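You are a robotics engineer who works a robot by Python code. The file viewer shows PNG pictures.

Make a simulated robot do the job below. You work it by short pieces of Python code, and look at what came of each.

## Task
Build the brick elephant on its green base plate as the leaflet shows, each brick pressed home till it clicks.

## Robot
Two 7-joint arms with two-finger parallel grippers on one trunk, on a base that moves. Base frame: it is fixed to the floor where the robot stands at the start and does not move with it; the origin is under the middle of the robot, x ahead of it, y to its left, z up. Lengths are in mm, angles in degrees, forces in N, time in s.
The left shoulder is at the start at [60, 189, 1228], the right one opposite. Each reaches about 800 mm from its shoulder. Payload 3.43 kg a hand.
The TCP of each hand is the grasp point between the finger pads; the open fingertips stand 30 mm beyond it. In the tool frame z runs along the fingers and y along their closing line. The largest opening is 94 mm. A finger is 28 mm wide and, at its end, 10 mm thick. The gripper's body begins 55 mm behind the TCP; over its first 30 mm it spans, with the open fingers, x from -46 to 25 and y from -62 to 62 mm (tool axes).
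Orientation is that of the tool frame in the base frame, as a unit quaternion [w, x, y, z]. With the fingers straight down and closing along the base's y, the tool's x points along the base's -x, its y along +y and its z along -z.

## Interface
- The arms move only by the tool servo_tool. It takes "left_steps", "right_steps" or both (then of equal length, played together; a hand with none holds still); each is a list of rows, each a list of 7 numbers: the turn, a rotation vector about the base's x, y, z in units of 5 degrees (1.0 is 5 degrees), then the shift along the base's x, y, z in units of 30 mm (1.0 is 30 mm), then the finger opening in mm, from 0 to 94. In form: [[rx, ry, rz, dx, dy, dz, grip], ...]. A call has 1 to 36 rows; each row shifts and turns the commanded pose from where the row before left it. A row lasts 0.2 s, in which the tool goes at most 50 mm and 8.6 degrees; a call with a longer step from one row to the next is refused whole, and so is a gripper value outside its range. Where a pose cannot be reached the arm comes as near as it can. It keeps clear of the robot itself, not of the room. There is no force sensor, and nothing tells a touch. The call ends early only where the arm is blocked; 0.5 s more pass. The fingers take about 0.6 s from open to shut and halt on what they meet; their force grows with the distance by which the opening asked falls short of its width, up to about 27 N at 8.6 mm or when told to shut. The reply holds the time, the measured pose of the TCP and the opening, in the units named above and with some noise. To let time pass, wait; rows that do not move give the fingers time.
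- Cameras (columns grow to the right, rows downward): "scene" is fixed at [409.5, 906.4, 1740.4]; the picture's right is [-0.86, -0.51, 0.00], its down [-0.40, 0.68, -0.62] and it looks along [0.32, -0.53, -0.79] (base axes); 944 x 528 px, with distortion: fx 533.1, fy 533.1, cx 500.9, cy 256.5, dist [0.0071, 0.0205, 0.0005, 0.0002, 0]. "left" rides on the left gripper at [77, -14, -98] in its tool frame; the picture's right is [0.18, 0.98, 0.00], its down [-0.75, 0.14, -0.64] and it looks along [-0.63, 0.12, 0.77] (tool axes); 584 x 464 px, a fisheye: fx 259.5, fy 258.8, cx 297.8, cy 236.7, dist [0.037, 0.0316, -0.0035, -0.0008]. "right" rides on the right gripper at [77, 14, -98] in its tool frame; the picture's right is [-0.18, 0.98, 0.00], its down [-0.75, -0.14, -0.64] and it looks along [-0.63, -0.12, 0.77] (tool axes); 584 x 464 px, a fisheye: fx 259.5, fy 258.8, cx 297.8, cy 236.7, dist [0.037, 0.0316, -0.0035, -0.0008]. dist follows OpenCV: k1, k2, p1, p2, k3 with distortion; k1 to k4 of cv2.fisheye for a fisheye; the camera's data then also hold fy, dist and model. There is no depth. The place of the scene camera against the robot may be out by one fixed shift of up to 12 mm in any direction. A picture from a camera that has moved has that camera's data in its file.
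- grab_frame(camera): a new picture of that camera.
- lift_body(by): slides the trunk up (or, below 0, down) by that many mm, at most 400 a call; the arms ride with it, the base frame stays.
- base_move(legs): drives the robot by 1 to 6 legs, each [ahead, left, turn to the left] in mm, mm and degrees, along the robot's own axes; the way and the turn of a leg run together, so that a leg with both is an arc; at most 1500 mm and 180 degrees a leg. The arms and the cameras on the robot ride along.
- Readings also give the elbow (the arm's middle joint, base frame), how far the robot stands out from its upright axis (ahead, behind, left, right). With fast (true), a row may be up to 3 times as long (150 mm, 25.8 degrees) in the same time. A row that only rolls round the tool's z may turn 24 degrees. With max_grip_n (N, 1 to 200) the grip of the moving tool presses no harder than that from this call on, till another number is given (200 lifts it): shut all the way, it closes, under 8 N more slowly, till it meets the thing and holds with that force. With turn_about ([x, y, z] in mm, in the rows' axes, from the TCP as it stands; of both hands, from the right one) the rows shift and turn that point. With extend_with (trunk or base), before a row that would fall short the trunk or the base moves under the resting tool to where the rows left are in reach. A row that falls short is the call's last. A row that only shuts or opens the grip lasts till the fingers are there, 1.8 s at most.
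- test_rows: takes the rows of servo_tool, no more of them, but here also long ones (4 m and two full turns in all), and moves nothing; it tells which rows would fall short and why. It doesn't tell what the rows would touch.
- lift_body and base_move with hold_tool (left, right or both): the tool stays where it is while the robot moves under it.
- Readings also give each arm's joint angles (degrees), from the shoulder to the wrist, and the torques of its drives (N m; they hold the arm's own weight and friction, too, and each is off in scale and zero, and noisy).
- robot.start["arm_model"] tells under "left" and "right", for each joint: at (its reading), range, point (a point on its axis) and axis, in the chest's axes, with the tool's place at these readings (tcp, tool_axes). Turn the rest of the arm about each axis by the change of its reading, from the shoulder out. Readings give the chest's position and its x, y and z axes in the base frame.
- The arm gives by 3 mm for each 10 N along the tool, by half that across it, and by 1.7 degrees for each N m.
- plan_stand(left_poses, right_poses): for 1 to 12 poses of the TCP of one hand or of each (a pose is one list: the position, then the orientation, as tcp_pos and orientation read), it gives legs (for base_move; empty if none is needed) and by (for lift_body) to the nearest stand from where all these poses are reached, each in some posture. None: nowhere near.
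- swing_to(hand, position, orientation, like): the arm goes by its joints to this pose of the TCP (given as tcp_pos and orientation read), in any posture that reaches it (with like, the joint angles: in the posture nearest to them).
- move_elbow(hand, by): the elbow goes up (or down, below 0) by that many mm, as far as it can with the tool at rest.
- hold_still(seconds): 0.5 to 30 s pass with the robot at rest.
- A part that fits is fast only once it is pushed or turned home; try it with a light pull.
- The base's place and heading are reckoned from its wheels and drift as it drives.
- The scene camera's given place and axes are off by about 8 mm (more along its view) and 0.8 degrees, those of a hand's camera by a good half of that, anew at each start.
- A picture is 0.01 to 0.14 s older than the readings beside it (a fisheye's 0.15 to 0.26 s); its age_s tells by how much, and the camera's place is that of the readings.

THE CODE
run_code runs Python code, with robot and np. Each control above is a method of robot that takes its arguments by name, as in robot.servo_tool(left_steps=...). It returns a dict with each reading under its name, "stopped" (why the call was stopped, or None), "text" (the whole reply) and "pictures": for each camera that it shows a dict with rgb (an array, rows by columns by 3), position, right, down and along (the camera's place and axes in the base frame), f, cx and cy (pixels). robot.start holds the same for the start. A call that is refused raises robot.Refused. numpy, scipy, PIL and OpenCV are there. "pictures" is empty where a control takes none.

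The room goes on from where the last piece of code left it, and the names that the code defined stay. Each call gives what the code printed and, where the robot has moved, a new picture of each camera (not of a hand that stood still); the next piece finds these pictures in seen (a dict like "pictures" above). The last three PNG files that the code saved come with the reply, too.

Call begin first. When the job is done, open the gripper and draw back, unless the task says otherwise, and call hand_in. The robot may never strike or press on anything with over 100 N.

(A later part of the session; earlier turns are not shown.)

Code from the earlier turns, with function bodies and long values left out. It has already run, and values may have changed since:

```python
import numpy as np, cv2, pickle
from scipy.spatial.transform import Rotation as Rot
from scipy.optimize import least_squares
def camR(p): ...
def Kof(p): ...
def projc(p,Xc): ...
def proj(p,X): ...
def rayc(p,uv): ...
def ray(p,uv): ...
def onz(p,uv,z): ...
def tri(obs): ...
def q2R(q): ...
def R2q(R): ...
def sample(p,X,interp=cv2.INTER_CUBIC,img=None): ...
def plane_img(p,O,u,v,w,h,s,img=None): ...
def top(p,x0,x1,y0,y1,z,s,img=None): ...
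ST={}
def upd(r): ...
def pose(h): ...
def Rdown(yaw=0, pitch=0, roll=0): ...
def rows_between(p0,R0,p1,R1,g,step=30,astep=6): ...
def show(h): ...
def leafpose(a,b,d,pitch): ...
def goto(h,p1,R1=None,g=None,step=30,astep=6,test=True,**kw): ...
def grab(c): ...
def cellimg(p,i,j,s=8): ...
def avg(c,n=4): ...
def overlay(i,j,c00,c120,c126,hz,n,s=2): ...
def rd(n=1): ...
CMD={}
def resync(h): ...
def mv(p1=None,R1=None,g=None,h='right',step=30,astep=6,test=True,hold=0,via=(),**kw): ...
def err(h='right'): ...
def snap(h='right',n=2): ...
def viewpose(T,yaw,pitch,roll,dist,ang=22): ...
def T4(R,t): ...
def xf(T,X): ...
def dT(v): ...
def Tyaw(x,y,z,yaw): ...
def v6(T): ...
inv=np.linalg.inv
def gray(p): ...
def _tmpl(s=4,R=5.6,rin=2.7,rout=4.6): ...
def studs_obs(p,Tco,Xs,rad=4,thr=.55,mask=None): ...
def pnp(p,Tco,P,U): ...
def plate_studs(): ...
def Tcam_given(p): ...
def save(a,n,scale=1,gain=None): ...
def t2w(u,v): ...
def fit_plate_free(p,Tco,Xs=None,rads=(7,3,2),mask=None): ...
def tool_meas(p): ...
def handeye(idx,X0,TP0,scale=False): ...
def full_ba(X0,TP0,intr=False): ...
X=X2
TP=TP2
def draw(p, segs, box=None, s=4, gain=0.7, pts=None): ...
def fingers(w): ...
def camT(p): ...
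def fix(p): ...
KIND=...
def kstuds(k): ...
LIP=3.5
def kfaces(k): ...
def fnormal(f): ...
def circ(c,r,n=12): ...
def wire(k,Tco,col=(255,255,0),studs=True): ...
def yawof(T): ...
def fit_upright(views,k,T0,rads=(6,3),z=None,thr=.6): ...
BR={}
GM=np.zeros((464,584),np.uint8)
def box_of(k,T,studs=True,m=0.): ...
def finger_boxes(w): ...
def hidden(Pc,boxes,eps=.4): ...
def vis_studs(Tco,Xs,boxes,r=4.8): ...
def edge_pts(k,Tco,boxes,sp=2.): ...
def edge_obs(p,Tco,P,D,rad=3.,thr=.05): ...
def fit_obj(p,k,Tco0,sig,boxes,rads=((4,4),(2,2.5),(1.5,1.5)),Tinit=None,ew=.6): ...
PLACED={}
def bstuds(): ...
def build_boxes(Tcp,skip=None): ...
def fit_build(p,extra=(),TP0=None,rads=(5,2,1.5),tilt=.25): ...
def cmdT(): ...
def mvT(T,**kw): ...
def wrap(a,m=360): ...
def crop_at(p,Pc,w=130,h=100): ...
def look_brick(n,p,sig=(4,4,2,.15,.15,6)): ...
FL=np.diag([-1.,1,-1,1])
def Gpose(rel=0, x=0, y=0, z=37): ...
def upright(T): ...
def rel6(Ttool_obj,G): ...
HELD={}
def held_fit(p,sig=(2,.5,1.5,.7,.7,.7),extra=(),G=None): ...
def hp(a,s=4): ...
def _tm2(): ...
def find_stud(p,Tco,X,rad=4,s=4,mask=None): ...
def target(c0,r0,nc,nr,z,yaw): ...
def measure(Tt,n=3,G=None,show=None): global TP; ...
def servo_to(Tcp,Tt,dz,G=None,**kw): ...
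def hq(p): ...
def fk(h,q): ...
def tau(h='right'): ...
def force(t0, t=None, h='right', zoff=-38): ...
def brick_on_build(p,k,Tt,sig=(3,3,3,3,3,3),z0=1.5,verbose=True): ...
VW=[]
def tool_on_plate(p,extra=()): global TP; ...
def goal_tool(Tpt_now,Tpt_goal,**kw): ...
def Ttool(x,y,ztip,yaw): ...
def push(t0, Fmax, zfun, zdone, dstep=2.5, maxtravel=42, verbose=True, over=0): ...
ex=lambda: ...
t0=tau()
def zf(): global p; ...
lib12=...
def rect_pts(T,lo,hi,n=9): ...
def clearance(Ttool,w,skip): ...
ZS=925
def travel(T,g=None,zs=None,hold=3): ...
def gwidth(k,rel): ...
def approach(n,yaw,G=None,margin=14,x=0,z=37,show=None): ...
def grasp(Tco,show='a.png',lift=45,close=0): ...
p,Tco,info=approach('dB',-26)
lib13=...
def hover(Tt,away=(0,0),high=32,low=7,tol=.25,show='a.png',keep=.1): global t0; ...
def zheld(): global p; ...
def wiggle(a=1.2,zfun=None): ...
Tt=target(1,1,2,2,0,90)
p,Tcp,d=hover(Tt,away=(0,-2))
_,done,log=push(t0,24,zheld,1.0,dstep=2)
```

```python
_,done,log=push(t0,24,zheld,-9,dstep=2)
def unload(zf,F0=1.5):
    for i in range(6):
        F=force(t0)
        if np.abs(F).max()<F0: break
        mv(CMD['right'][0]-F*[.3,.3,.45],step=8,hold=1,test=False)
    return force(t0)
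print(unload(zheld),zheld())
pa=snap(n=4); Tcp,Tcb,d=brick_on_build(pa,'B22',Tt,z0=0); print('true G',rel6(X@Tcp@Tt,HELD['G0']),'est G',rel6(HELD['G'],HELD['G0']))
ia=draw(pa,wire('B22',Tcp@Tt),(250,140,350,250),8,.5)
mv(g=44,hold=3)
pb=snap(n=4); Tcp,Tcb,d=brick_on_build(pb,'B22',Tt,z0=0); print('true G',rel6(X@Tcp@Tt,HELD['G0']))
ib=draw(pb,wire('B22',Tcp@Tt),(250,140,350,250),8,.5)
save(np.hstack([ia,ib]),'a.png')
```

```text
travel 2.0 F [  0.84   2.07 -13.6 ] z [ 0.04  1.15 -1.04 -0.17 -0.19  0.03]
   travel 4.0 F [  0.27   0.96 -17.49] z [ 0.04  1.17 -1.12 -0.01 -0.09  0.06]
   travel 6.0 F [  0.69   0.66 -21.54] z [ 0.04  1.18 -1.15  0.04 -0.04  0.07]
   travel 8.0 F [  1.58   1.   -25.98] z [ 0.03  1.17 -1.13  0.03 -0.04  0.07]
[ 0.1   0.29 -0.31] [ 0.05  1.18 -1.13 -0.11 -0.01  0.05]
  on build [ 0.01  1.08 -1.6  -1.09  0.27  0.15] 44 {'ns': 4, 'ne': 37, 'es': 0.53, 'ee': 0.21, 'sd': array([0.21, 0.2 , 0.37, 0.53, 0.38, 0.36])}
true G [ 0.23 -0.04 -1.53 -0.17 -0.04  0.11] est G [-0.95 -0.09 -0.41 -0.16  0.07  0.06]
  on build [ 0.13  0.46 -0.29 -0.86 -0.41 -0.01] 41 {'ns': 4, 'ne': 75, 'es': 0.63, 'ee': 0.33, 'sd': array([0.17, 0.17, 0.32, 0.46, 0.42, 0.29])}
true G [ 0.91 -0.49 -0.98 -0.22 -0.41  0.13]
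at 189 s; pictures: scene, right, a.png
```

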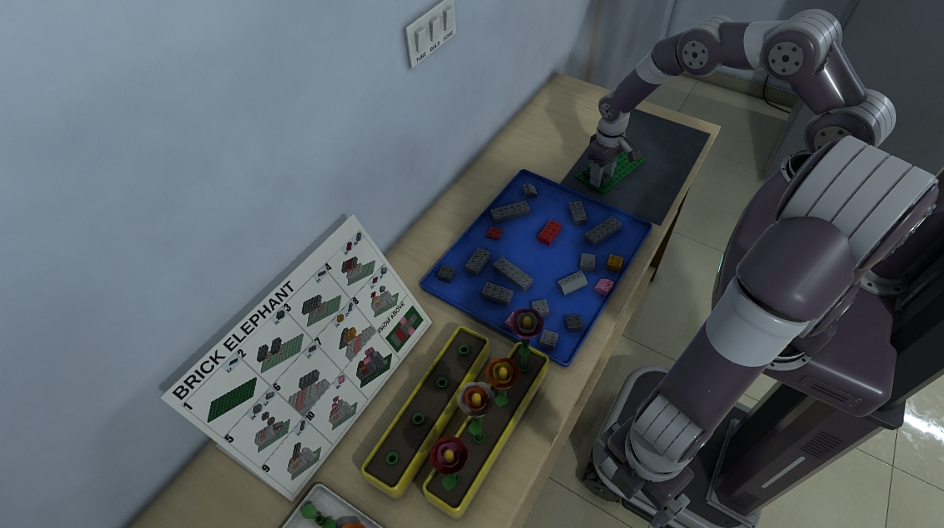

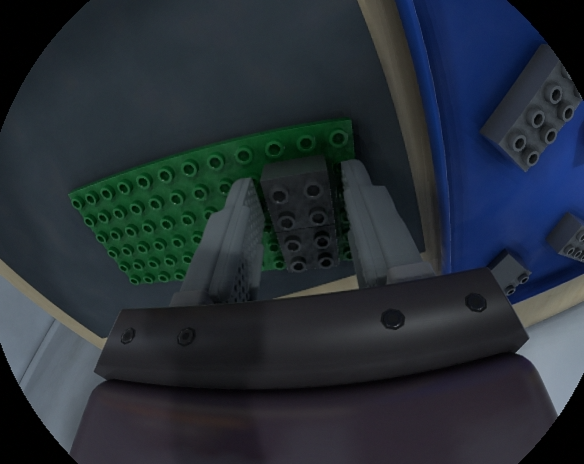

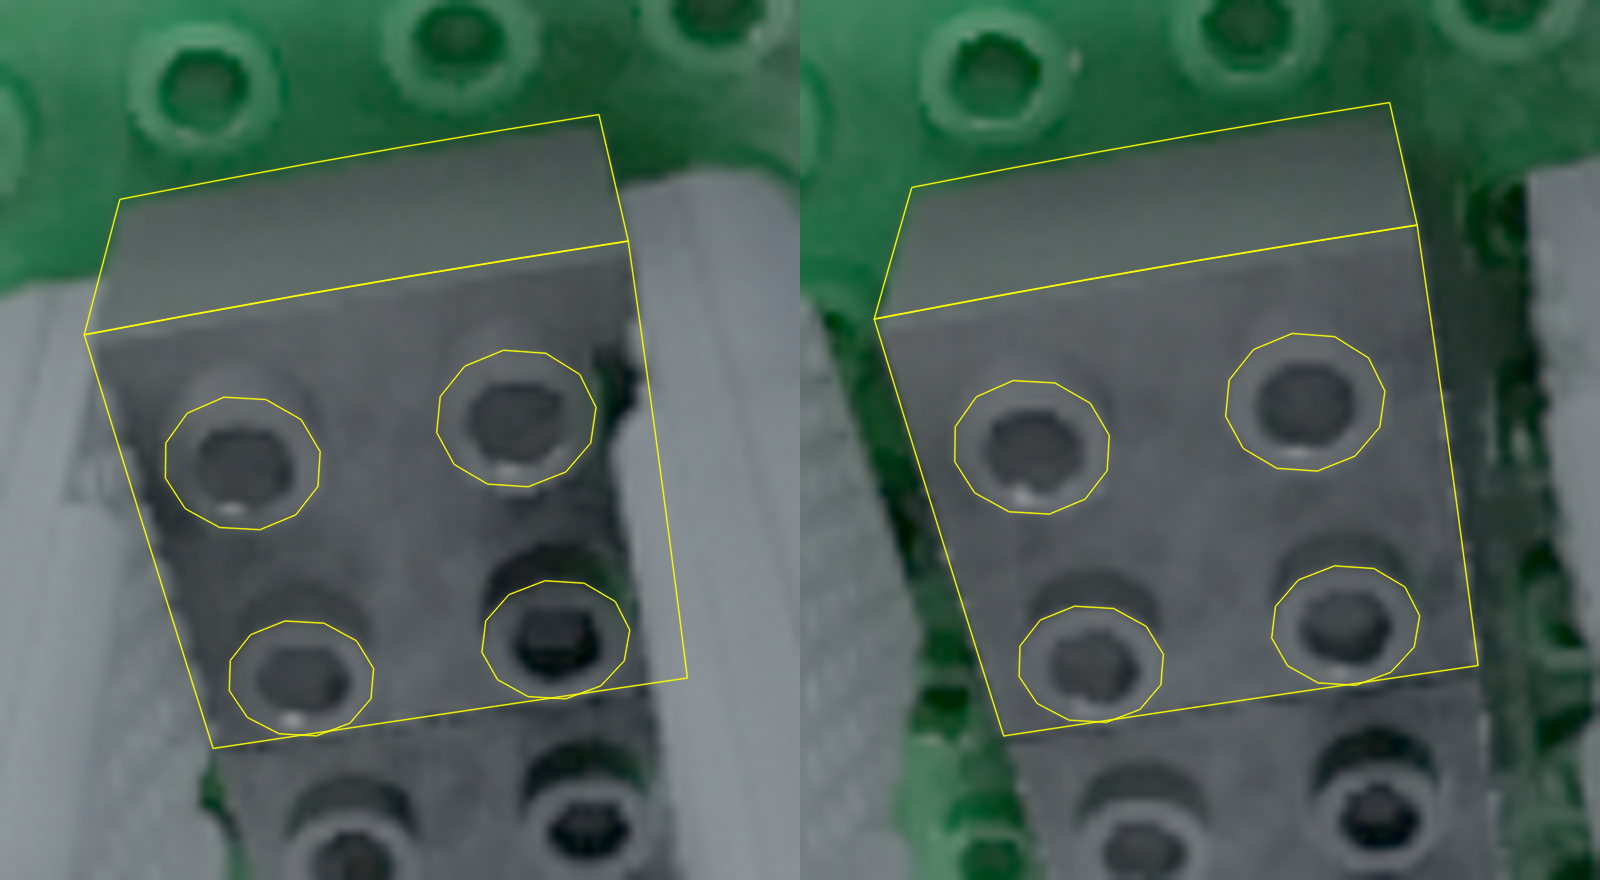

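```python
mv(CMD['right'][0]+[0,0,25],hold=2); pc=snap(n=3)
INS=.1
def kfaces(k):
    nx,ny,h,sl=KIND[k]; a=nx*8-INS; b=ny*8-INS
    prof=[(-a,0),(a,0),(a,LIP),(-nx*8+16,h),(-a,h)] if sl else [(-a,0),(a,0),(a,h),(-a,h)]
    F=[np.array([[x,-b,z] for x,z in prof]),np.array([[x,b,z] for x,z in prof[::-1]])]
    for i in range(len(prof)):
        (x0,z0),(x1,z1)=prof[i],prof[(i+1)%len(prof)]
        F.append(np.array([[x0,-b,z0],[x0,b,z0],[x1,b,z1],[x1,-b,z1]]))
    return F
sv=dict(PLACED)
for INS in (.1,.2,.3,.4):
    print(INS)
    PLACED.clear(); PLACED.update(sv)
    for q in (pa,pb,pc):
        Tcp,Tcb,d=brick_on_build(q,'B22',Tt,sig=(3,3,3,.3,.3,.3),z0=0,verbose=False); print('  ',d)
    PLACED.clear()
    for q in VW:
        Tcp,Tcb,d=brick_on_build(q,'B22',target(1,3,2,2,3.25,90),sig=(3,3,3,.3,.3,.3),z0=0,verbose=False); print('     ',d)
PLACED.update(sv); INS=.1
for q in (pa,pb,pc):
    Tcp,_=fit_build(q,box_of('B22',inv(camT(q))@TP@Tt,m=2)); T=Tcp@Tt
    print([np.round(find_stud(q,T,s,2)[0]-s,2)[:2] for s in kstuds('B22')])
    EP,EU,EN=edge_obs(q,T,*edge_pts('B22',T,finger_boxes(q['grip'])),2.5)
    r_=((EU-projc(q,xf(T,EP)))*EN).sum(1)*np.sign(((projc(q,xf(T,EP))-projc(q,xf(T,[0,0,15])))*EN).sum(1))
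    for nm,m in dict(nearbot=(EP[:,0]<-15)&(EP[:,2]<1),neartop=(EP[:,0]<-15)&(EP[:,2]>19),far=(EP[:,0]>15),left=(EP[:,1]>15)&(EP[:,2]>19),right=(EP[:,1]<-15)&(EP[:,2]>19),vl=(EP[:,1]>15)&(EP[:,2]<19),vr=(EP[:,1]<-15)&(EP[:,2]<19)).items():
        if m.sum(): print('   ',nm,m.sum(),np.round(np.median(r_[m]),2),end=';')
    print()
```

```text
0.1
   [ 0.04  1.04 -1.2  -0.47  0.02 -0.04]
   [ 0.04  0.54 -0.18 -0.34 -0.19  0.06]
   [-0.08  0.24  0.17  0.11 -0.02  0.01]
      [-0.2   0.12  0.34  0.37  0.11 -0.09]
      [ 0.06  0.55 -0.04 -0.46 -0.19 -0.02]
      [-0.   -0.03  0.29 -0.12 -0.32  0.12]
0.2
   [ 0.    0.77 -0.83 -0.46  0.01 -0.08]
   [-0.02  0.21  0.35 -0.17 -0.21  0.04]
   [-0.13 -0.07  0.75  0.06 -0.06  0.01]
      [-0.24 -0.21  1.03  0.36  0.1  -0.1 ]
      [ 0.03  0.06  0.23 -0.45 -0.19 -0.01]
      [-0.38  0.02  0.78 -0.09 -0.37  0.08]
0.3
   [-0.04  0.53 -0.5  -0.44 -0.01 -0.13]
   [-0.08 -0.13  0.97 -0.12 -0.24  0.01]
   [-0.19 -0.41  1.43  0.05 -0.08 -0.  ]
      [-0.29 -0.54  1.75  0.34  0.1  -0.1 ]
      [ 0.05 -0.28  0.42 -0.38 -0.29 -0.01]
      [-0.73  0.08  1.24 -0.08 -0.4   0.04]
0.4
   [-0.09  0.26 -0.14 -0.42 -0.   -0.16]
   [-0.14 -0.47  1.54 -0.09 -0.27 -0.01]
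   [-0.27 -0.8   2.27  0.07 -0.09 -0.01]
      [-0.34 -0.89  2.51  0.34  0.1  -0.1 ]
      [ 0.05 -0.7   0.68 -0.3  -0.31 -0.04]
      [-1.23  0.13  1.92 -0.08 -0.43  0.03]
[array([0.06, 0.28]), array([ 0.14, -0.1 ]), array([0.15, 0.28]), array([ 0.38, -0.01])]
    nearbot 14 -0.94;    neartop 14 -1.84;    far 3 -0.09;    vl 8 -0.1;    vr 8 -0.5;
[array([0.06, 0.1 ]), array([0.12, 0.07]), array([0.25, 0.25]), array([0.21, 0.08])]
    nearbot 14 -1.01;    neartop 14 -2.01;    far 3 -0.18;    left 14 0.4;    right 14 0.29;    vl 8 -0.03;    vr 8 -0.36;
[array([0.17, 0.09]), array([0.11, 0.02]), array([0.14, 0.17]), array([0.19, 0.08])]
    nearbot 14 -0.65;    neartop 14 -1.03;    far 3 -0.35;    left 14 0.47;    right 14 0.31;    vl 8 0.17;    vr 8 -0.26;
at 190 s; pictures: scene, right
```

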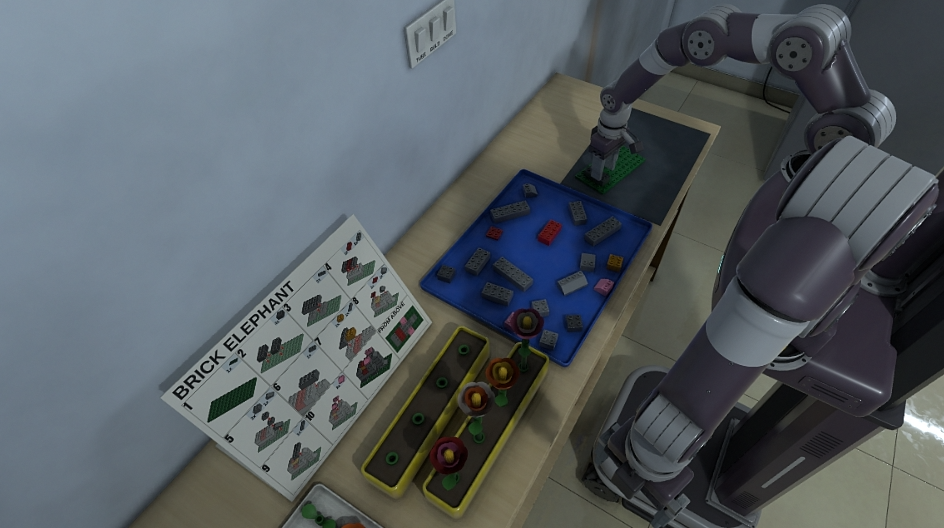

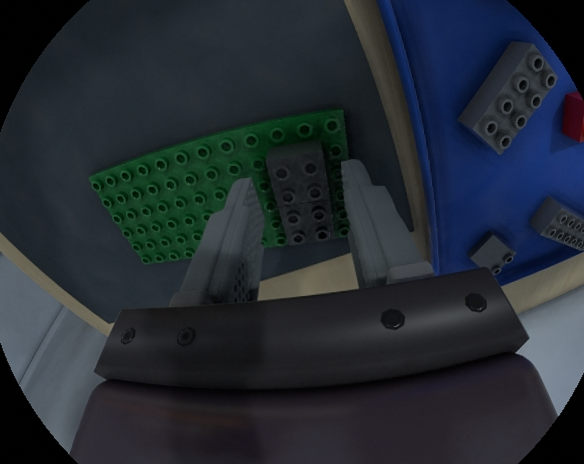

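```python
PLACED['leg1']=('B22',Tt); del BR['dB']; INS=.15
travel(T4(Rdown(0),[520,180,960]),g=94); pa=snap()
mv([520,20,960],hold=3); pb=snap()
for q,fn in ((pa,'a.png'),(pb,'b.png')):
    q=fix(q); print(q['position'])
    im=plane_img(q,[600,600,250],[0,-1,0],[-1,0,0],900,300,1.8)
    for x in (400,430,460,490): cv2.line(im,(0,int((600-x)*1.8)),(1620,int((600-x)*1.8)),(255,0,0),1)
    save(im,fn,gain=.6)
```

```text
[ 449.63  191.93 1047.71]
[ 449.61   32.36 1049.37]
at 198 s; pictures: scene, right, a.png, b.png
```

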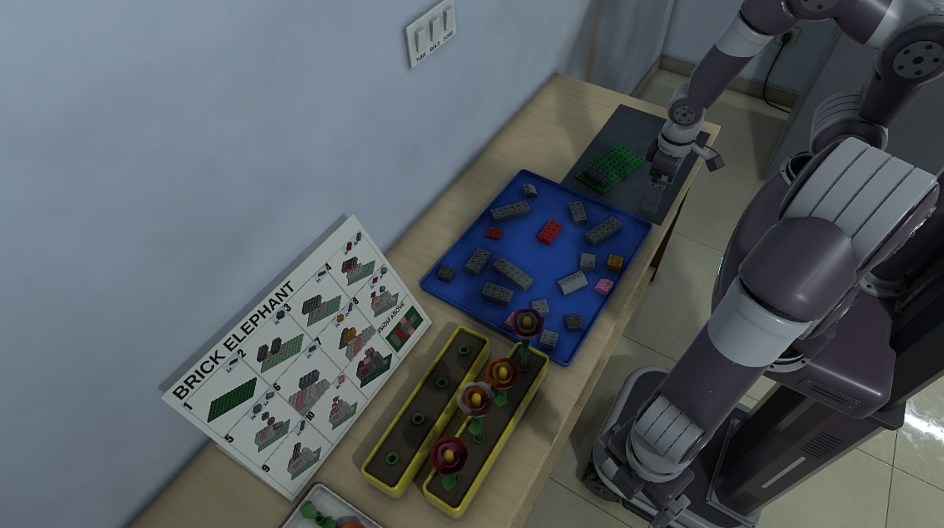

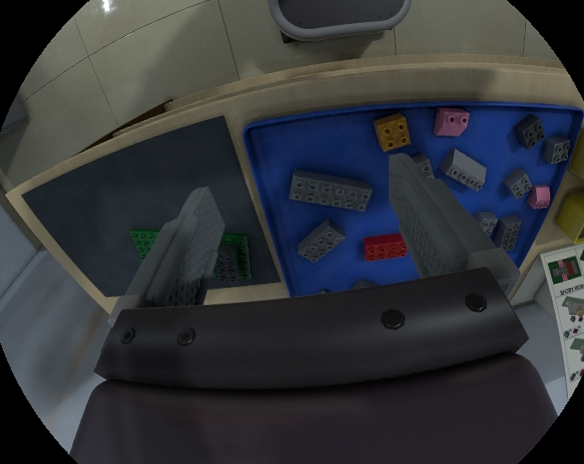

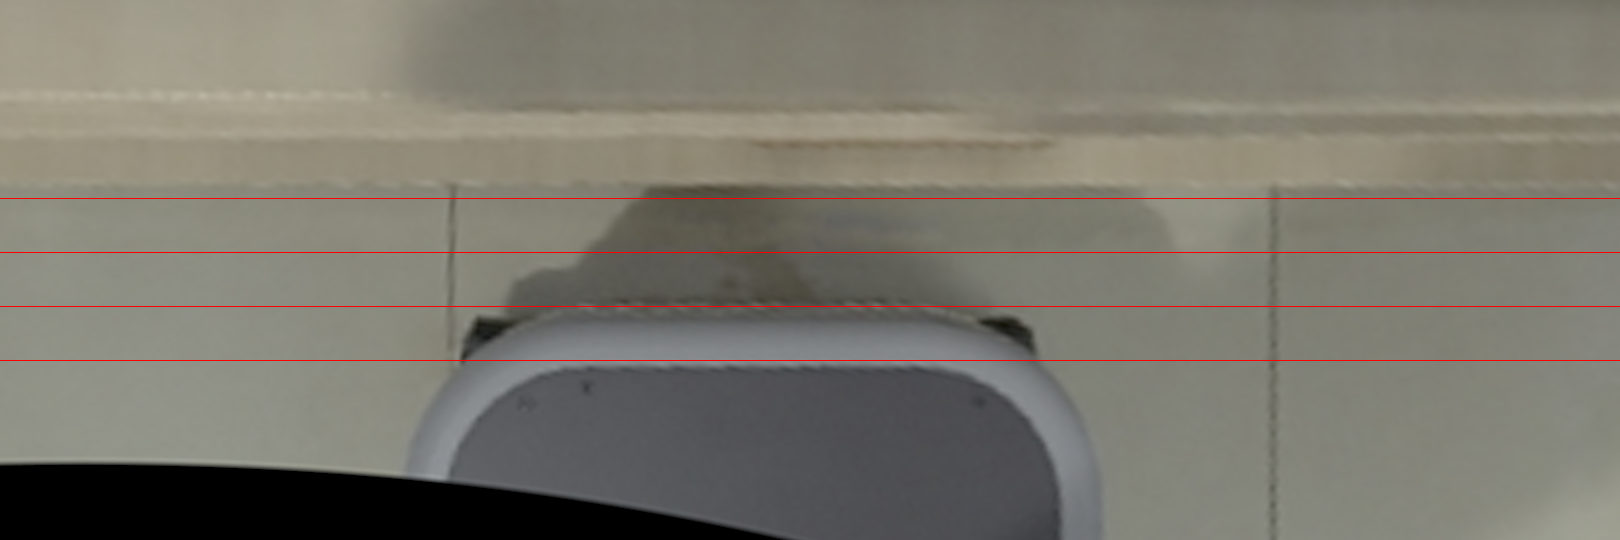

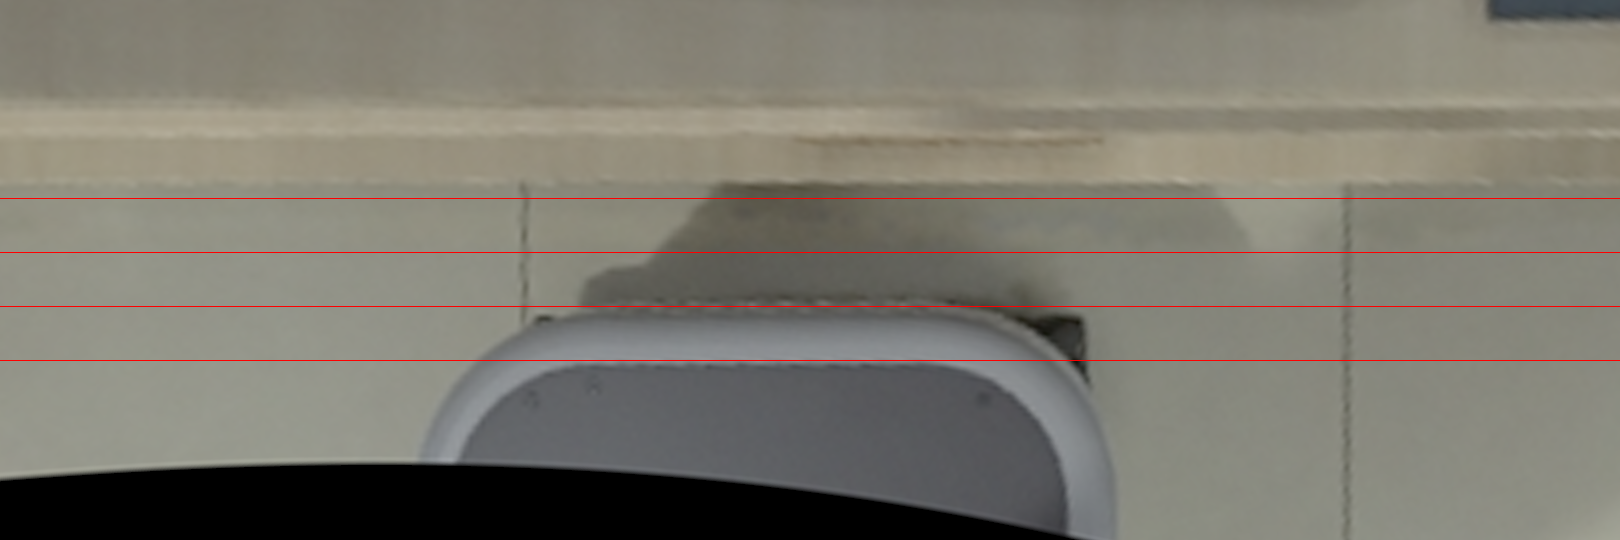

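```python
lib14=r'''
ZTOP=4.4
def ray_fix(dz_true_minus_meas):
    # move the in-hand estimate along the camera ray so that it is dz higher
    G=HELD['G'].copy(); c=xf(G,[0,0,KIND[HELD['k']][2]*.8])-X[:3,3]
    G[:3,3]-=c/c[2]*dz_true_minus_meas; HELD['G']=G
def fmt(F,d): return 'F %s d %s'%(np.round(F,1),np.round(d,2))
def touch(Fc=2.2,maxn=12):
    for i in range(maxn):
        mv(CMD['right'][0]+[0,0,-1.2],hold=1,test=False); F=force(t0); d=zheld()
        if -F[2]>Fc and i and dl[2]-d[2]<.35: break
        dl=d
    else: raise RuntimeError('no contact')
    print('  touch',fmt(F,d)); return d
def nudge(ztop=ZTOP,Fn=3.,offs=((0,0),(0,.5),(0,-.5),(.5,0),(-.5,0),(0,1),(0,-1),(1,0),(-1,0)),n=7,drop=.7):
    for o in offs:
        for i in range(n):
            d=zheld(); F=force(t0); e=d[:2]-o
            print('   nudge',o,fmt(F,d))
            if d[2]<ztop-drop: return True
            if np.abs(e).max()<.2: break
            dzc=np.clip((-F[2]-Fn)*.3,-.8,.8) if d[2]<ztop+.4 else -.8
            rot=Rot.from_rotvec(np.radians(TP[:3,:3]@[0,0,-np.clip(d[5]*.6,-.3,.3)*(abs(d[5])>.15)])).as_matrix()
            mv(CMD['right'][0]-TP[:3,:2]@np.clip(e*.9,-.6,.6)+[0,0,dzc],rot@CMD['right'][1],hold=1,test=False)
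    return False
def press_held(Fmax=30,extra=8):
    c0,done,log=push(t0,Fmax,zheld,.35,dstep=2)
    if done:
        push(t0,min(Fmax+2,-log[-1][0]+extra),zheld,-9,dstep=2)
    print('  in hand slip',hq(p)); return done
def release(name,g=None,up=22,show='a.png',z0=0):
    F=unload(zheld); print('  unloaded',fmt(F,zheld()))
    mv(g=min(94,HELD['w']-4) if g is None else g,hold=3); mv(CMD['right'][0]+[0,0,up],step=11,hold=2)
    return check(name,HELD['k'],Tt,show,z0)
def check(name,k,Tt,show='a.png',z0=0):
    p=snap(n=3); PLACED.pop(name,None)
    Tcp,Tcb,d=brick_on_build(p,k,Tt,sig=(2,2,3,1.5,1.5,1),z0=z0)
    if show: save(draw(p,wire(k,Tcp@Tt),crop_at(p,(Tcp@Tt)[:3,3],110,85),5,.55),show)
    PLACED[name]=(k,Tt); return d
'''
open('lib14.py','w').write(lib14); exec(lib14)
p,Tco,info=approach('dD',35); grasp(Tco)
```

```text
dD rel 0 tool [558.84 316.8  799.81] 35.004847601645324 clear ([(25.1, 'qb'), (35.9, 'qa')], array([528.44, 281.74]), array([589.24, 351.86]))
  hover [-1.61  0.94 38.27 -0.01 -0.04  0.33] {'ns': 4, 'ne': 75, 'es': 0.17, 'ee': 0.29, 'sd': array([0.19, 0.09, 0.43, 0.18, 0.18, 0.28])}
  down [-1.05 -1.28 -1.46  0.42 -0.57  0.59] 4 75 0.3
  down [-0.2   0.17  0.3   0.32 -0.62 -0.57] 4 75 0.31
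  held 30.9 [-0.49 -0.32  1.58  0.26  0.03 -0.46] {'ns': 4, 'ne': 47, 'es': 0.4, 'ee': 0.21, 'sd': array([0.17, 0.12, 0.29, 0.32, 0.24, 0.28])}
at 207 s; pictures: scene, right, a.png
```

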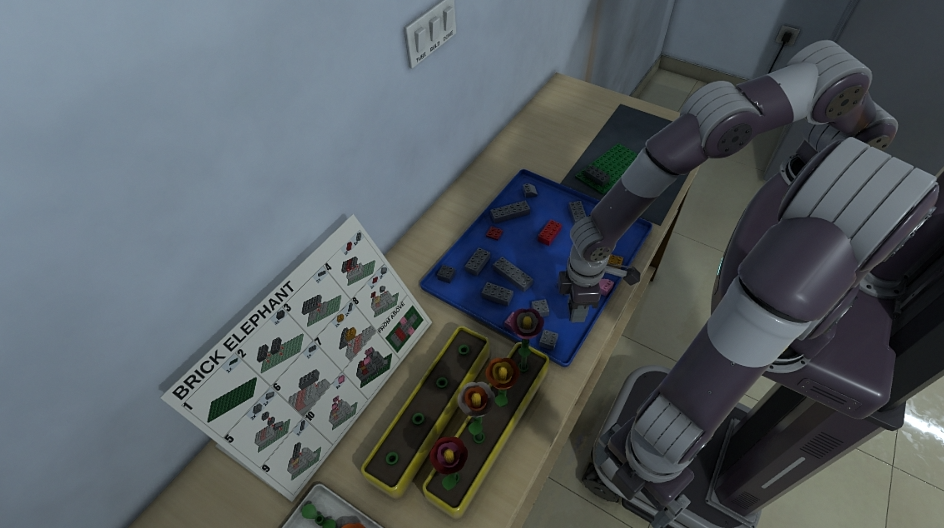

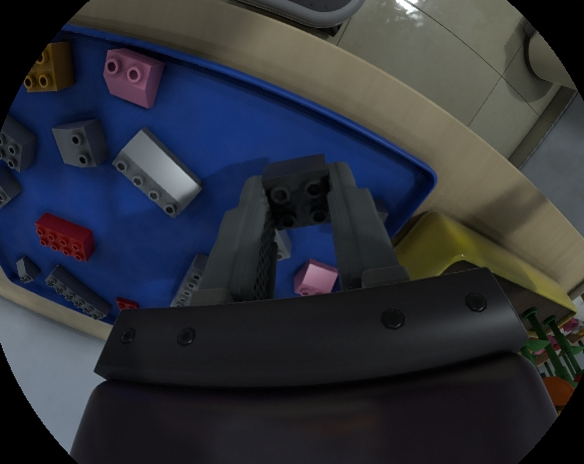

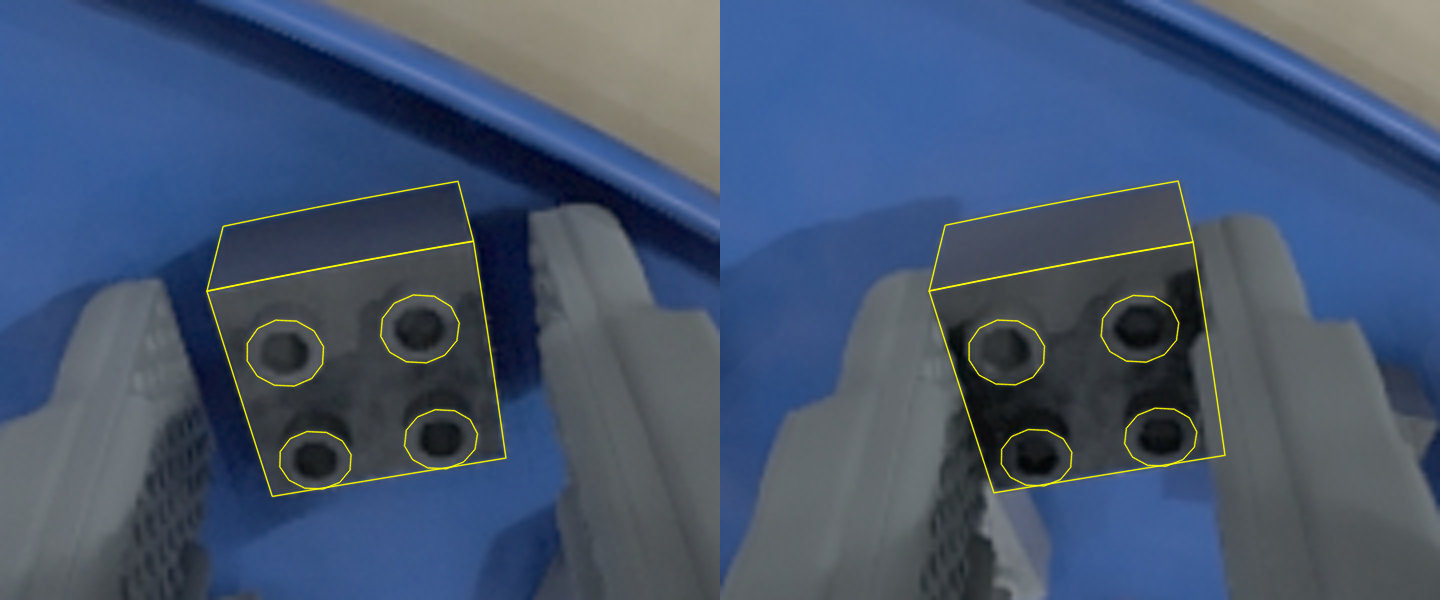

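```python
def snapG():
    G=HELD['G'].copy(); G0=HELD['G0']; c=xf(G,[0,0,15]); G[:3,:3]=Rot.from_rotvec(np.radians([-.1,0,.08])).as_matrix()@G0[:3,:3]; G[:3,3]=c-G[:3,:3]@[0,0,15]; HELD['G']=G
snapG(); ray_fix(.8)
Tt=target(5,3,2,2,0,90)
p,Tcp,d=hover(Tt,away=(1.6,0),keep=1,tol=.5)
d=touch(); ray_fix(ZTOP-d[2]); print('G',rel6(HELD['G'],HELD['G0']))
ok=nudge(); print(ok)
if ok and press_held(): release('leg4')
```

```text
brick-target (plate axes) [ 1.3   2.36 29.6   0.44  0.02  0.34] studs 50 0.12 | err [ 0.08 -0.79 -2.36] grip 30.6
  brick-target (plate axes) [ 1.35 -0.9  27.54  0.09  0.4  -0.21] studs 49 0.11 | err [-0.04  0.46 -1.57] grip 30.6
  in hand now [-0.03  0.13  0.25 -0.11  0.39  0.04] {'ns': 4, 'ne': 47, 'es': 0.57, 'ee': 0.26, 'sd': array([0.16, 0.1 , 0.29, 0.26, 0.32, 0.22])}
  brick-target (plate axes) [ 2.46 -0.18  9.18 -0.1  -0.41 -0.17] studs 46 0.13 | err [-0.52 -1.28 -1.32] grip 30.6
  F [ 0.   -0.03 -0.28]
  brick-target (plate axes) [ 1.38  0.5   7.1  -0.15  0.27  0.33] studs 46 0.14 | err [-0.87 -0.73 -0.94] grip 30.6
  brick-target (plate axes) [ 1.95 -1.43  6.94  0.21 -0.06 -0.17] studs 46 0.13 | err [-1.47 -0.84 -0.14] grip 30.6
  brick-target (plate axes) [ 1.54 -0.16  7.21  0.19 -0.07 -0.18] studs 46 0.14 | err [-0.77  0.15 -0.59] grip 30.6
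  touch F [ 0.8 -0.9 -6.4] d [ 1.84  0.55  3.74  0.13  0.05 -0.2 ]
G [ 0.39 -0.07  0.12 -0.1   0.    0.08]
   nudge (0, 0) F [ 0.8 -0.9 -6.4] d [ 1.77  0.15  4.39  0.12  0.05 -0.2 ]
   nudge (0, 0) F [ 0.8  1.1 -3.7] d [1.7  0.23 4.36 0.1  0.1  0.16]
   nudge (0, 0) F [-0.7  0.6 -1.5] d [0.88 0.11 4.39 0.19 0.03 0.27]
   nudge (0, 0) F [ 0.3  2.1 -3.7] d [ 0.04  0.13  3.38  0.09 -0.05  0.16]
True
   travel 2.0 F [-0.19  1.26 -6.22] z [ 0.04  0.13  3.34  0.09 -0.18 -0.22]
   travel 4.0 F [ 0.18  1.34 -9.56] z [ 0.05  0.14  3.07  0.22 -0.17 -0.22]
   travel 6.0 F [  0.38   0.9  -10.27] z [ 0.05  0.11  1.51  0.24 -0.2  -0.21]
   travel 8.0 F [ -0.88   0.3  -13.01] z [ 0.06  0.14  0.27  0.22 -0.15 -0.21]
   travel 2.0 F [ -0.59  -0.08 -16.73] z [ 0.06  0.13  0.23  0.25 -0.04 -0.2 ]
   travel 4.0 F [  1.33   0.87 -19.97] z [ 0.06  0.13  0.21  0.23 -0.04 -0.2 ]
   travel 6.0 F [  0.1    1.69 -22.66] z [ 0.05  0.14  0.16  0.19 -0.06 -0.22]
  in hand slip [-0.42  0.06  0.46 -0.05  0.19  0.1 ]
  unloaded F [-0.6  0.   0.3] d [ 0.06  0.14  0.16  0.16 -0.06 -0.21]
  on build [-0.15  0.2   0.73  1.55  0.16 -0.22] 45 {'ns': 4, 'ne': 75, 'es': 0.2, 'ee': 0.23, 'sd': array([0.18, 0.17, 0.39, 0.46, 0.33, 0.29])}
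at 229 s; pictures: scene, right, a.png
```

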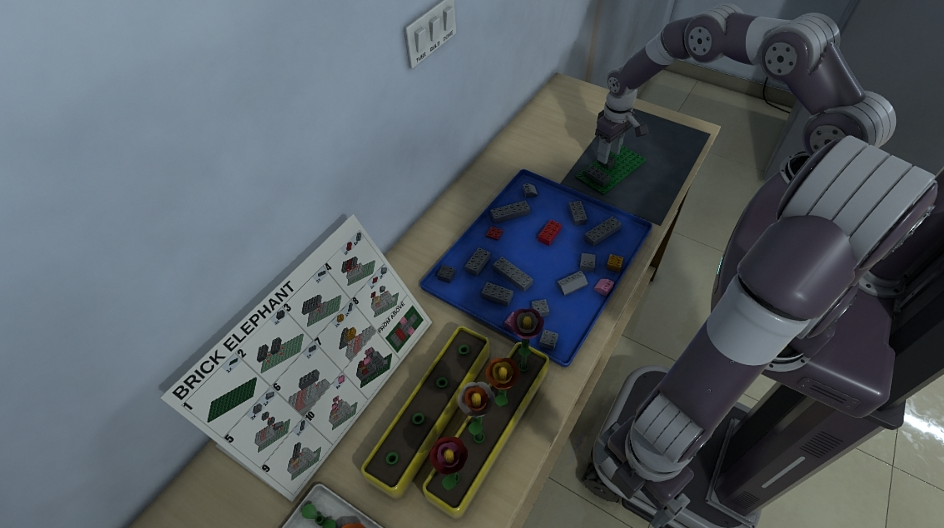

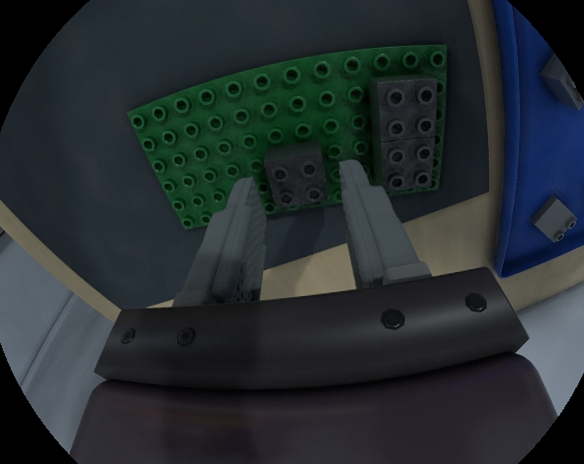

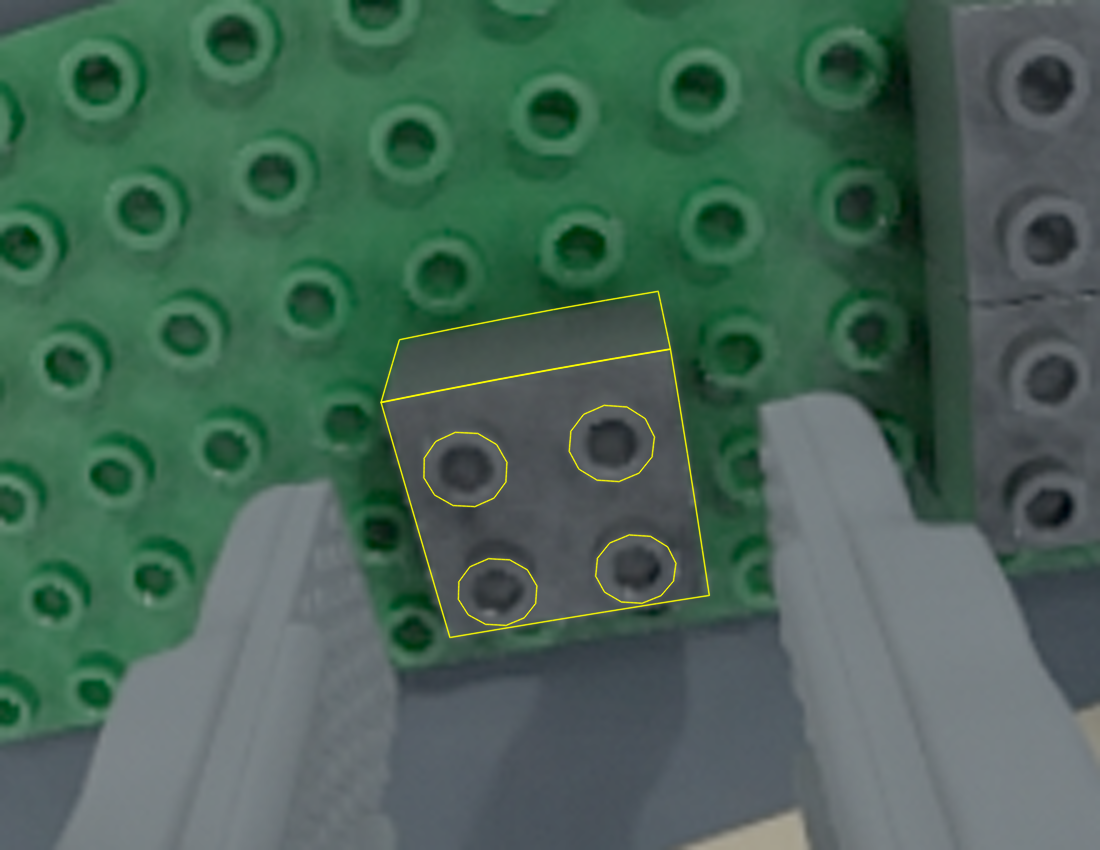

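```python
del BR['dD']
lib15=r'''
def base(legs):
    p0,R0=pose('right'); c=CMD['right']; e=c[0]-p0
    r=upd(robot.base_move(legs=legs)); upd(robot.hold_still(seconds=.5)); p1,R1=pose('right')
    dy=wrap(yawof(T4(R1,p1)@FL)-yawof(T4(R0,p0)@FL))
    CMD['right']=[p1+[0,0,e[2]],Rot.from_euler('z',dy,degrees=True).as_matrix()@c[1]]
    print('base',ST['robot x, y, heading'],ST['chest position'],r['stopped'])
def refit_tray(p,names=None,rad=7):
    # one common shift of all tray bricks from this picture
    C=inv(camT(p)); v=np.zeros(4); c=np.array([700,180,0.]); fb=finger_boxes(p['grip'])
    D=lambda v:Tyaw(*(c+v[:3]),v[3])@Tyaw(*(-c),0)
    for r_ in (rad,3,2):
        P=[];U=[]
        for n,(k,T) in BR.items():
            Tc=C@D(v)@T; Xs=vis_studs(Tc,kstuds(k),fb)
            if len(Xs)==0 or -(Tc[:3,3]@Tc[:3,2])/np.linalg.norm(Tc[:3,3])<.6: continue
            a,b,_=studs_obs(p,Tc,Xs,r_,.6,GM)
            if len(a): P.append(xf(T,a));U.append(b)
        P=np.vstack(P);U=np.vstack(U)
        r=least_squares(lambda v:np.r_[(projc(p,xf(C@D(v),P))-U).ravel(),v/[20,20,5,2]],v,loss='cauchy',f_scale=1.); v=r.x
    print('tray shift',v,len(P),np.median(abs(r.fun)))
    for n in BR: BR[n][1]=D(v)@BR[n][1]
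    return D(v)
'''
open('lib15.py','w').write(lib15); exec(lib15)
mv([700,-100,940],Rdown(9),g=70)
base([[0,300,0],[30,0,0]])
mv([790,300,900],Rdown(9),hold=3); p=snap(); Dd=refit_tray(p); TP=Dd@TP
save(draw(p,sum([wire(k,inv(camT(p))@T) for k,T in BR.values()],[]),(90,0,540,260),3),'a.png')
k,T=BR['dA']
for pitch in (0,4,6,8,10):
    G=dT([0,0,30,0,0,0])@dT([0,0,0,0,-pitch,0])@dT([0,0,-30,0,0,0])@Gpose(z=38)
    Tg=T@inv(G)
    print(pitch,Tg[:3,3],Tg[:3,2],robot.test_rows(right_steps=rows_between(*CMD['right'],Tg[:3,3],Tg[:3,:3],70))['text'])
```

```text
base [224.6, 484.2, 0.2] [228.3, 485.2, 1189.3] None
tray shift [ 0.09  3.3  -0.12  0.13] 56 0.1643450281475438
0 [866.15 351.41 804.3 ] [ 0.  0. -1.] right hand would fall short: row 5 (row 5: joint 6 at its end (1 is at the shoulder); short by 27.0 mm and 0.0 degrees; no clear posture reaches the last pose from here; it does with the base 100.0 mm ahead and 0.0 to the left; it does with the tool turned by [5.0, -30.0, 0.0] degrees about the base axes; with extend_with the robot looks for a place from which the rows are in reach)
4 [868.22 351.77 804.23] [-0.07 -0.01 -1.  ] right hand would fall short: row 4, 5 (row 4: joint 6 at its end (1 is at the shoulder); short by 23.0 mm and 1.0 degrees; no clear posture reaches the last pose from here; it does with the base 100.0 mm ahead and 0.0 to the left; it does with the tool turned by [5.0, -30.0, 0.0] degrees about the base axes; with extend_with the robot looks for a place from which the rows are in reach)
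6 [869.25 351.94 804.14] [-0.1  -0.02 -0.99] right hand would fall short: row 4, 5 (row 4: joint 6 at its end (1 is at the shoulder); short by 29.0 mm and 2.0 degrees; no clear posture reaches the last pose from here; it does with the base 100.0 mm ahead and 0.0 to the left; it does with the tool turned by [5.0, -30.0, 0.0] degrees about the base axes; with extend_with the robot looks for a place from which the rows are in reach)
8 [870.27 352.12 804.01] [-0.14 -0.02 -0.99] right hand would fall short: row 3, 4, 5 (row 3: joint 6 at its end (1 is at the shoulder); short by 10.0 mm and 1.0 degrees; no clear posture reaches the last pose from here; it does with the base 100.0 mm ahead and 0.0 to the left; it does with the tool turned by [5.0, -30.0, 0.0] degrees about the base axes; with extend_with the robot looks for a place from which the rows are in reach)
10 [871.29 352.29 803.84] [-0.17 -0.03 -0.98] right hand would fall short: row 3, 4, 5 (row 3: joint 6 at its end (1 is at the shoulder); short by 21.0 mm and 2.0 degrees; no clear posture reaches the last pose from here; it does with the base 100.0 mm ahead and 0.0 to the left; it does with the tool turned by [5.0, -30.0, 0.0] degrees about the base axes; with extend_with the robot looks for a place from which the rows are in reach)
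at 236 s; pictures: scene, right, left, a.png
```

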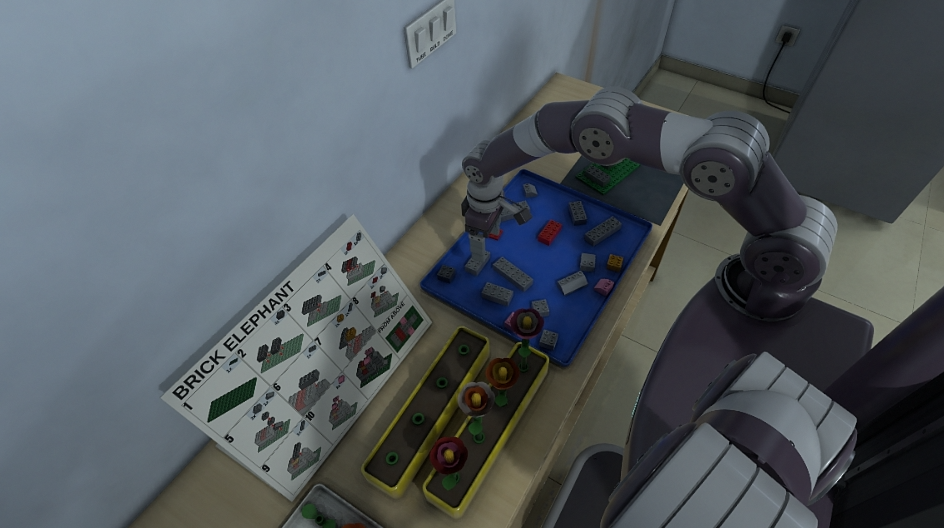

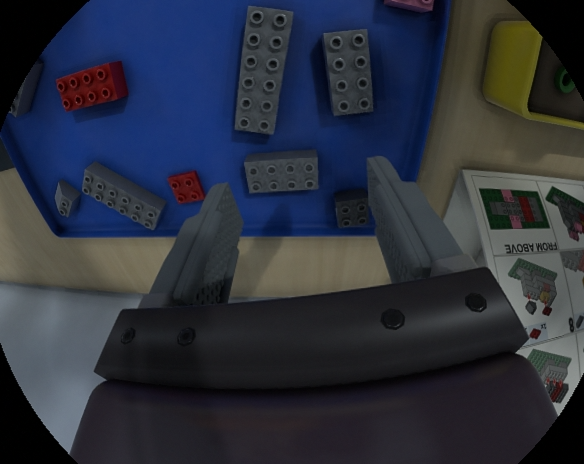

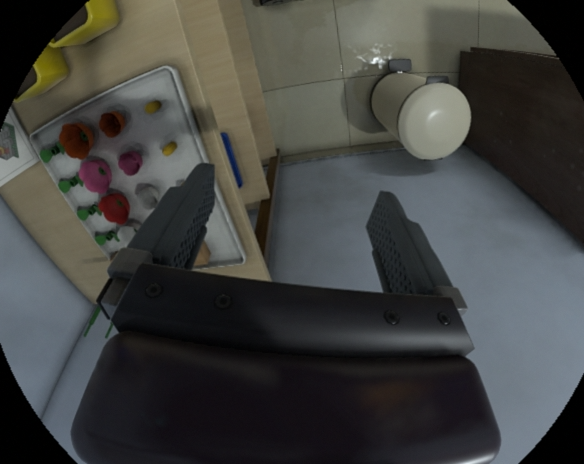

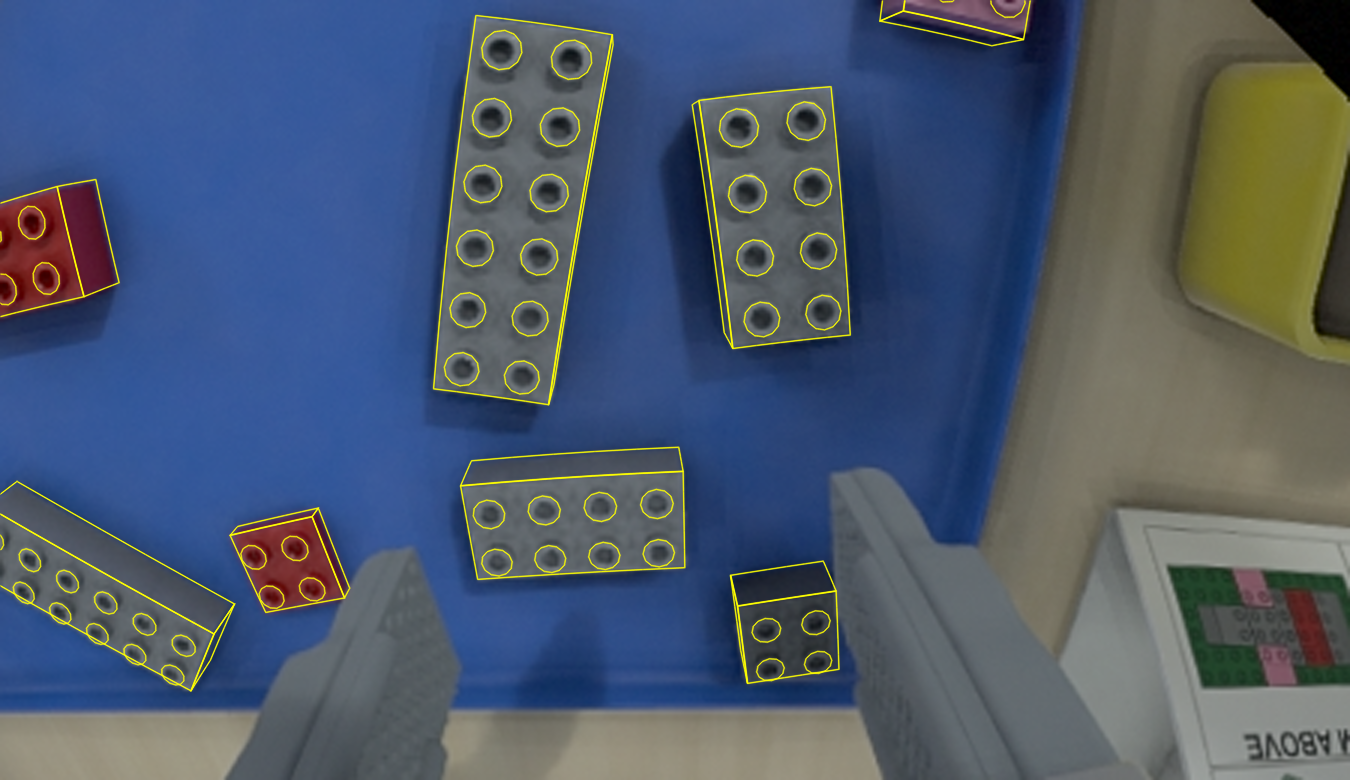

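```python
lib16=r'''
def upb(T): return Tyaw(*T[:3,3],yawof(T))
def Gtilt(rel=0,pitch=0,x=0,z=37,y=0): return dT([0,0,30,0,0,0])@dT([0,0,0,0,pitch,0])@dT([0,0,-30,0,0,0])@Gpose(rel,x=x,y=y,z=z)
def reach(T,g=70):
    t=robot.test_rows(right_steps=rows_between(*CMD['right'],T[:3,3],T[:3,:3],g,step=45,astep=8))['text']; return 'would fall short' not in t,t
def approach(n,yaw,pitch=0,margin=14,x=0,z=37,show=None,back=0,up=40,zs=None):
    k,T=BR[n]; T=upb(T); rel=round(wrap(yawof(T)-yaw)/90)*90
    G=Gtilt(rel,pitch,x=x,z=z)
    w=min(94,gwidth(k,rel)+margin); Tg=T@inv(G); print(n,'rel',rel,'tool',Tg[:3,3],yawof(Tg@FL),'clear',clearance(Tg@dT([0,0,30,0,0,0]),w,n))
    travel(Tyaw(-back,0,up,0)@Tg,g=min(94,w+12),zs=zs); p=snap()
    Tco,info=look_brick(n,p); print('  hover',rel6(X@Tco,G),info); BR[n][1]=camT(p)@Tco
    HELD.update(k=k,G=G,n=n,w=w,G0=G,rel=rel)
    if show: save(draw(p,wire(k,Tco),crop_at(p,Tco[:3,3],100,80),5,.6),show)
    return p,Tco,info
def down(Tco,tol=.8):
    k,G,w=HELD['k'],HELD['G0'],HELD['w']
    Tg=upb(cmdT()@X@Tco)@inv(G)
    mvT(Tyaw(0,0,max(8,G[2,3]*-1+59),0)@Tg,g=w,hold=2); mvT(Tg,step=11,hold=2)
    for i in range(3):
        p=snap(); Tco,info=fit_obj(p,k,inv(X)@G,(3,3,1.2,.25,.25,3),finger_boxes(p['grip'])); d=rel6(X@Tco,G); print('  down',d,info['ns'],info['ne'],info['ee'])
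        if np.abs(d[:3]).max()>4: raise RuntimeError('off')
        if np.abs(d[:3]).max()<tol and abs(d[5])<.8 or i==2: break
        mvT(upb(cmdT()@X@Tco)@inv(G),hold=2)
    return p,Tco
def grasp(Tco,show='a.png',lift=45,close=0,bias=1.,**kw):
    k,G=HELD['k'],HELD['G0']; p,Tco=down(Tco)
    G1=X@Tco; i1=draw(p,wire(k,Tco),crop_at(p,Tco[:3,3],100,75),4,.6)
    mv(g=close,hold=4,**kw); mv(CMD['right'][0]+[0,0,lift],step=15,hold=2); p=snap(n=4)
    G2=G.copy(); G2[0,3]=G1[0,3]; G2[2,3]=G1[2,3]; G2[1,3]=G[1,3]-.1
    Tco,info=held_fit(p,sig=(1,.4,.4,.3,.3,.3),G=G2); HELD['G']=X@Tco; print('  held',p['grip'],rel6(X@Tco,G),info)
    save(np.hstack([i1,draw(p,wire(k,Tco),crop_at(p,Tco[:3,3],100,75),4,.6)]),show)
    if KIND[k][0]<=2 and KIND[k][1]<=2 or KIND[k][3]: snapG(); ray_fix(bias)
    BR.pop(HELD['n'],None)
'''
open('lib16.py','w').write(lib16); exec(lib16)
for pitch in (3,5,7,9):
    Tg=upb(BR['dA'][1])@inv(Gtilt(0,pitch,z=38.5)); print(pitch,Tg[:3,2],reach(Tg)[0],reach(Tyaw(0,0,50,0)@Tg)[0],reach(Tyaw(0,0,90,0)@Tg)[0])
```

```text
3 [ 0.05  0.01 -1.  ] True True True
5 [ 0.09  0.01 -1.  ] True True True
7 [ 0.12  0.02 -0.99] True True True
9 [ 0.15  0.03 -0.99] True True True
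at 236 s; pictures: scene
```

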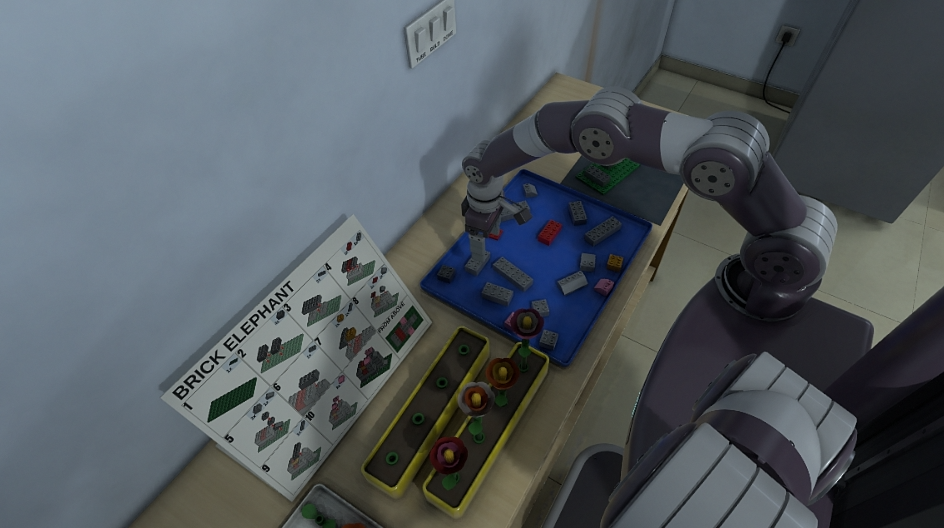

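```python
p,Tco,info=approach('dA',9,pitch=5,z=38,zs=890); grasp(Tco)
mv([780,250,900],CMD['right'][1]); 
base([[0,-235,0]])
p=snap(); Dd=refit_tray(p); TP=Dd@TP; print(TP[:3,3])
```

```text
dA rel 0 tool [863.58 350.97 804.19] 9.693635303046458 clear ([(18.4, 'g1'), (80.5, 'l2')], array([846.85, 316.54]), array([885.46, 386.29]))
  hover [ 2.59 -0.63 41.17  0.31 -0.    0.93] {'ns': 4, 'ne': 75, 'es': 0.15, 'ee': 0.23, 'sd': array([0.22, 0.08, 0.43, 0.14, 0.2 , 0.26])}
  down [-1.01  1.45 -0.5   0.13 -0.66  0.04] 4 75 0.31
  down [ 0.29 -0.09  0.68  0.02 -0.5  -0.11] 4 75 0.23
  held 30.8 [-0.06 -0.14  1.77  0.05  0.24  0.29] {'ns': 4, 'ne': 47, 'es': 0.36, 'ee': 0.2, 'sd': array([0.2 , 0.1 , 0.28, 0.24, 0.28, 0.23])}
base [230.5, 254.0, 0.7] [231.0, 255.3, 1192.2] None
tray shift [ 0.74  0.61 -0.11  0.11] 40 0.12719703340997057
[ 694.09 -184.36  768.23]
at 249 s; pictures: scene, right, left, a.png
```

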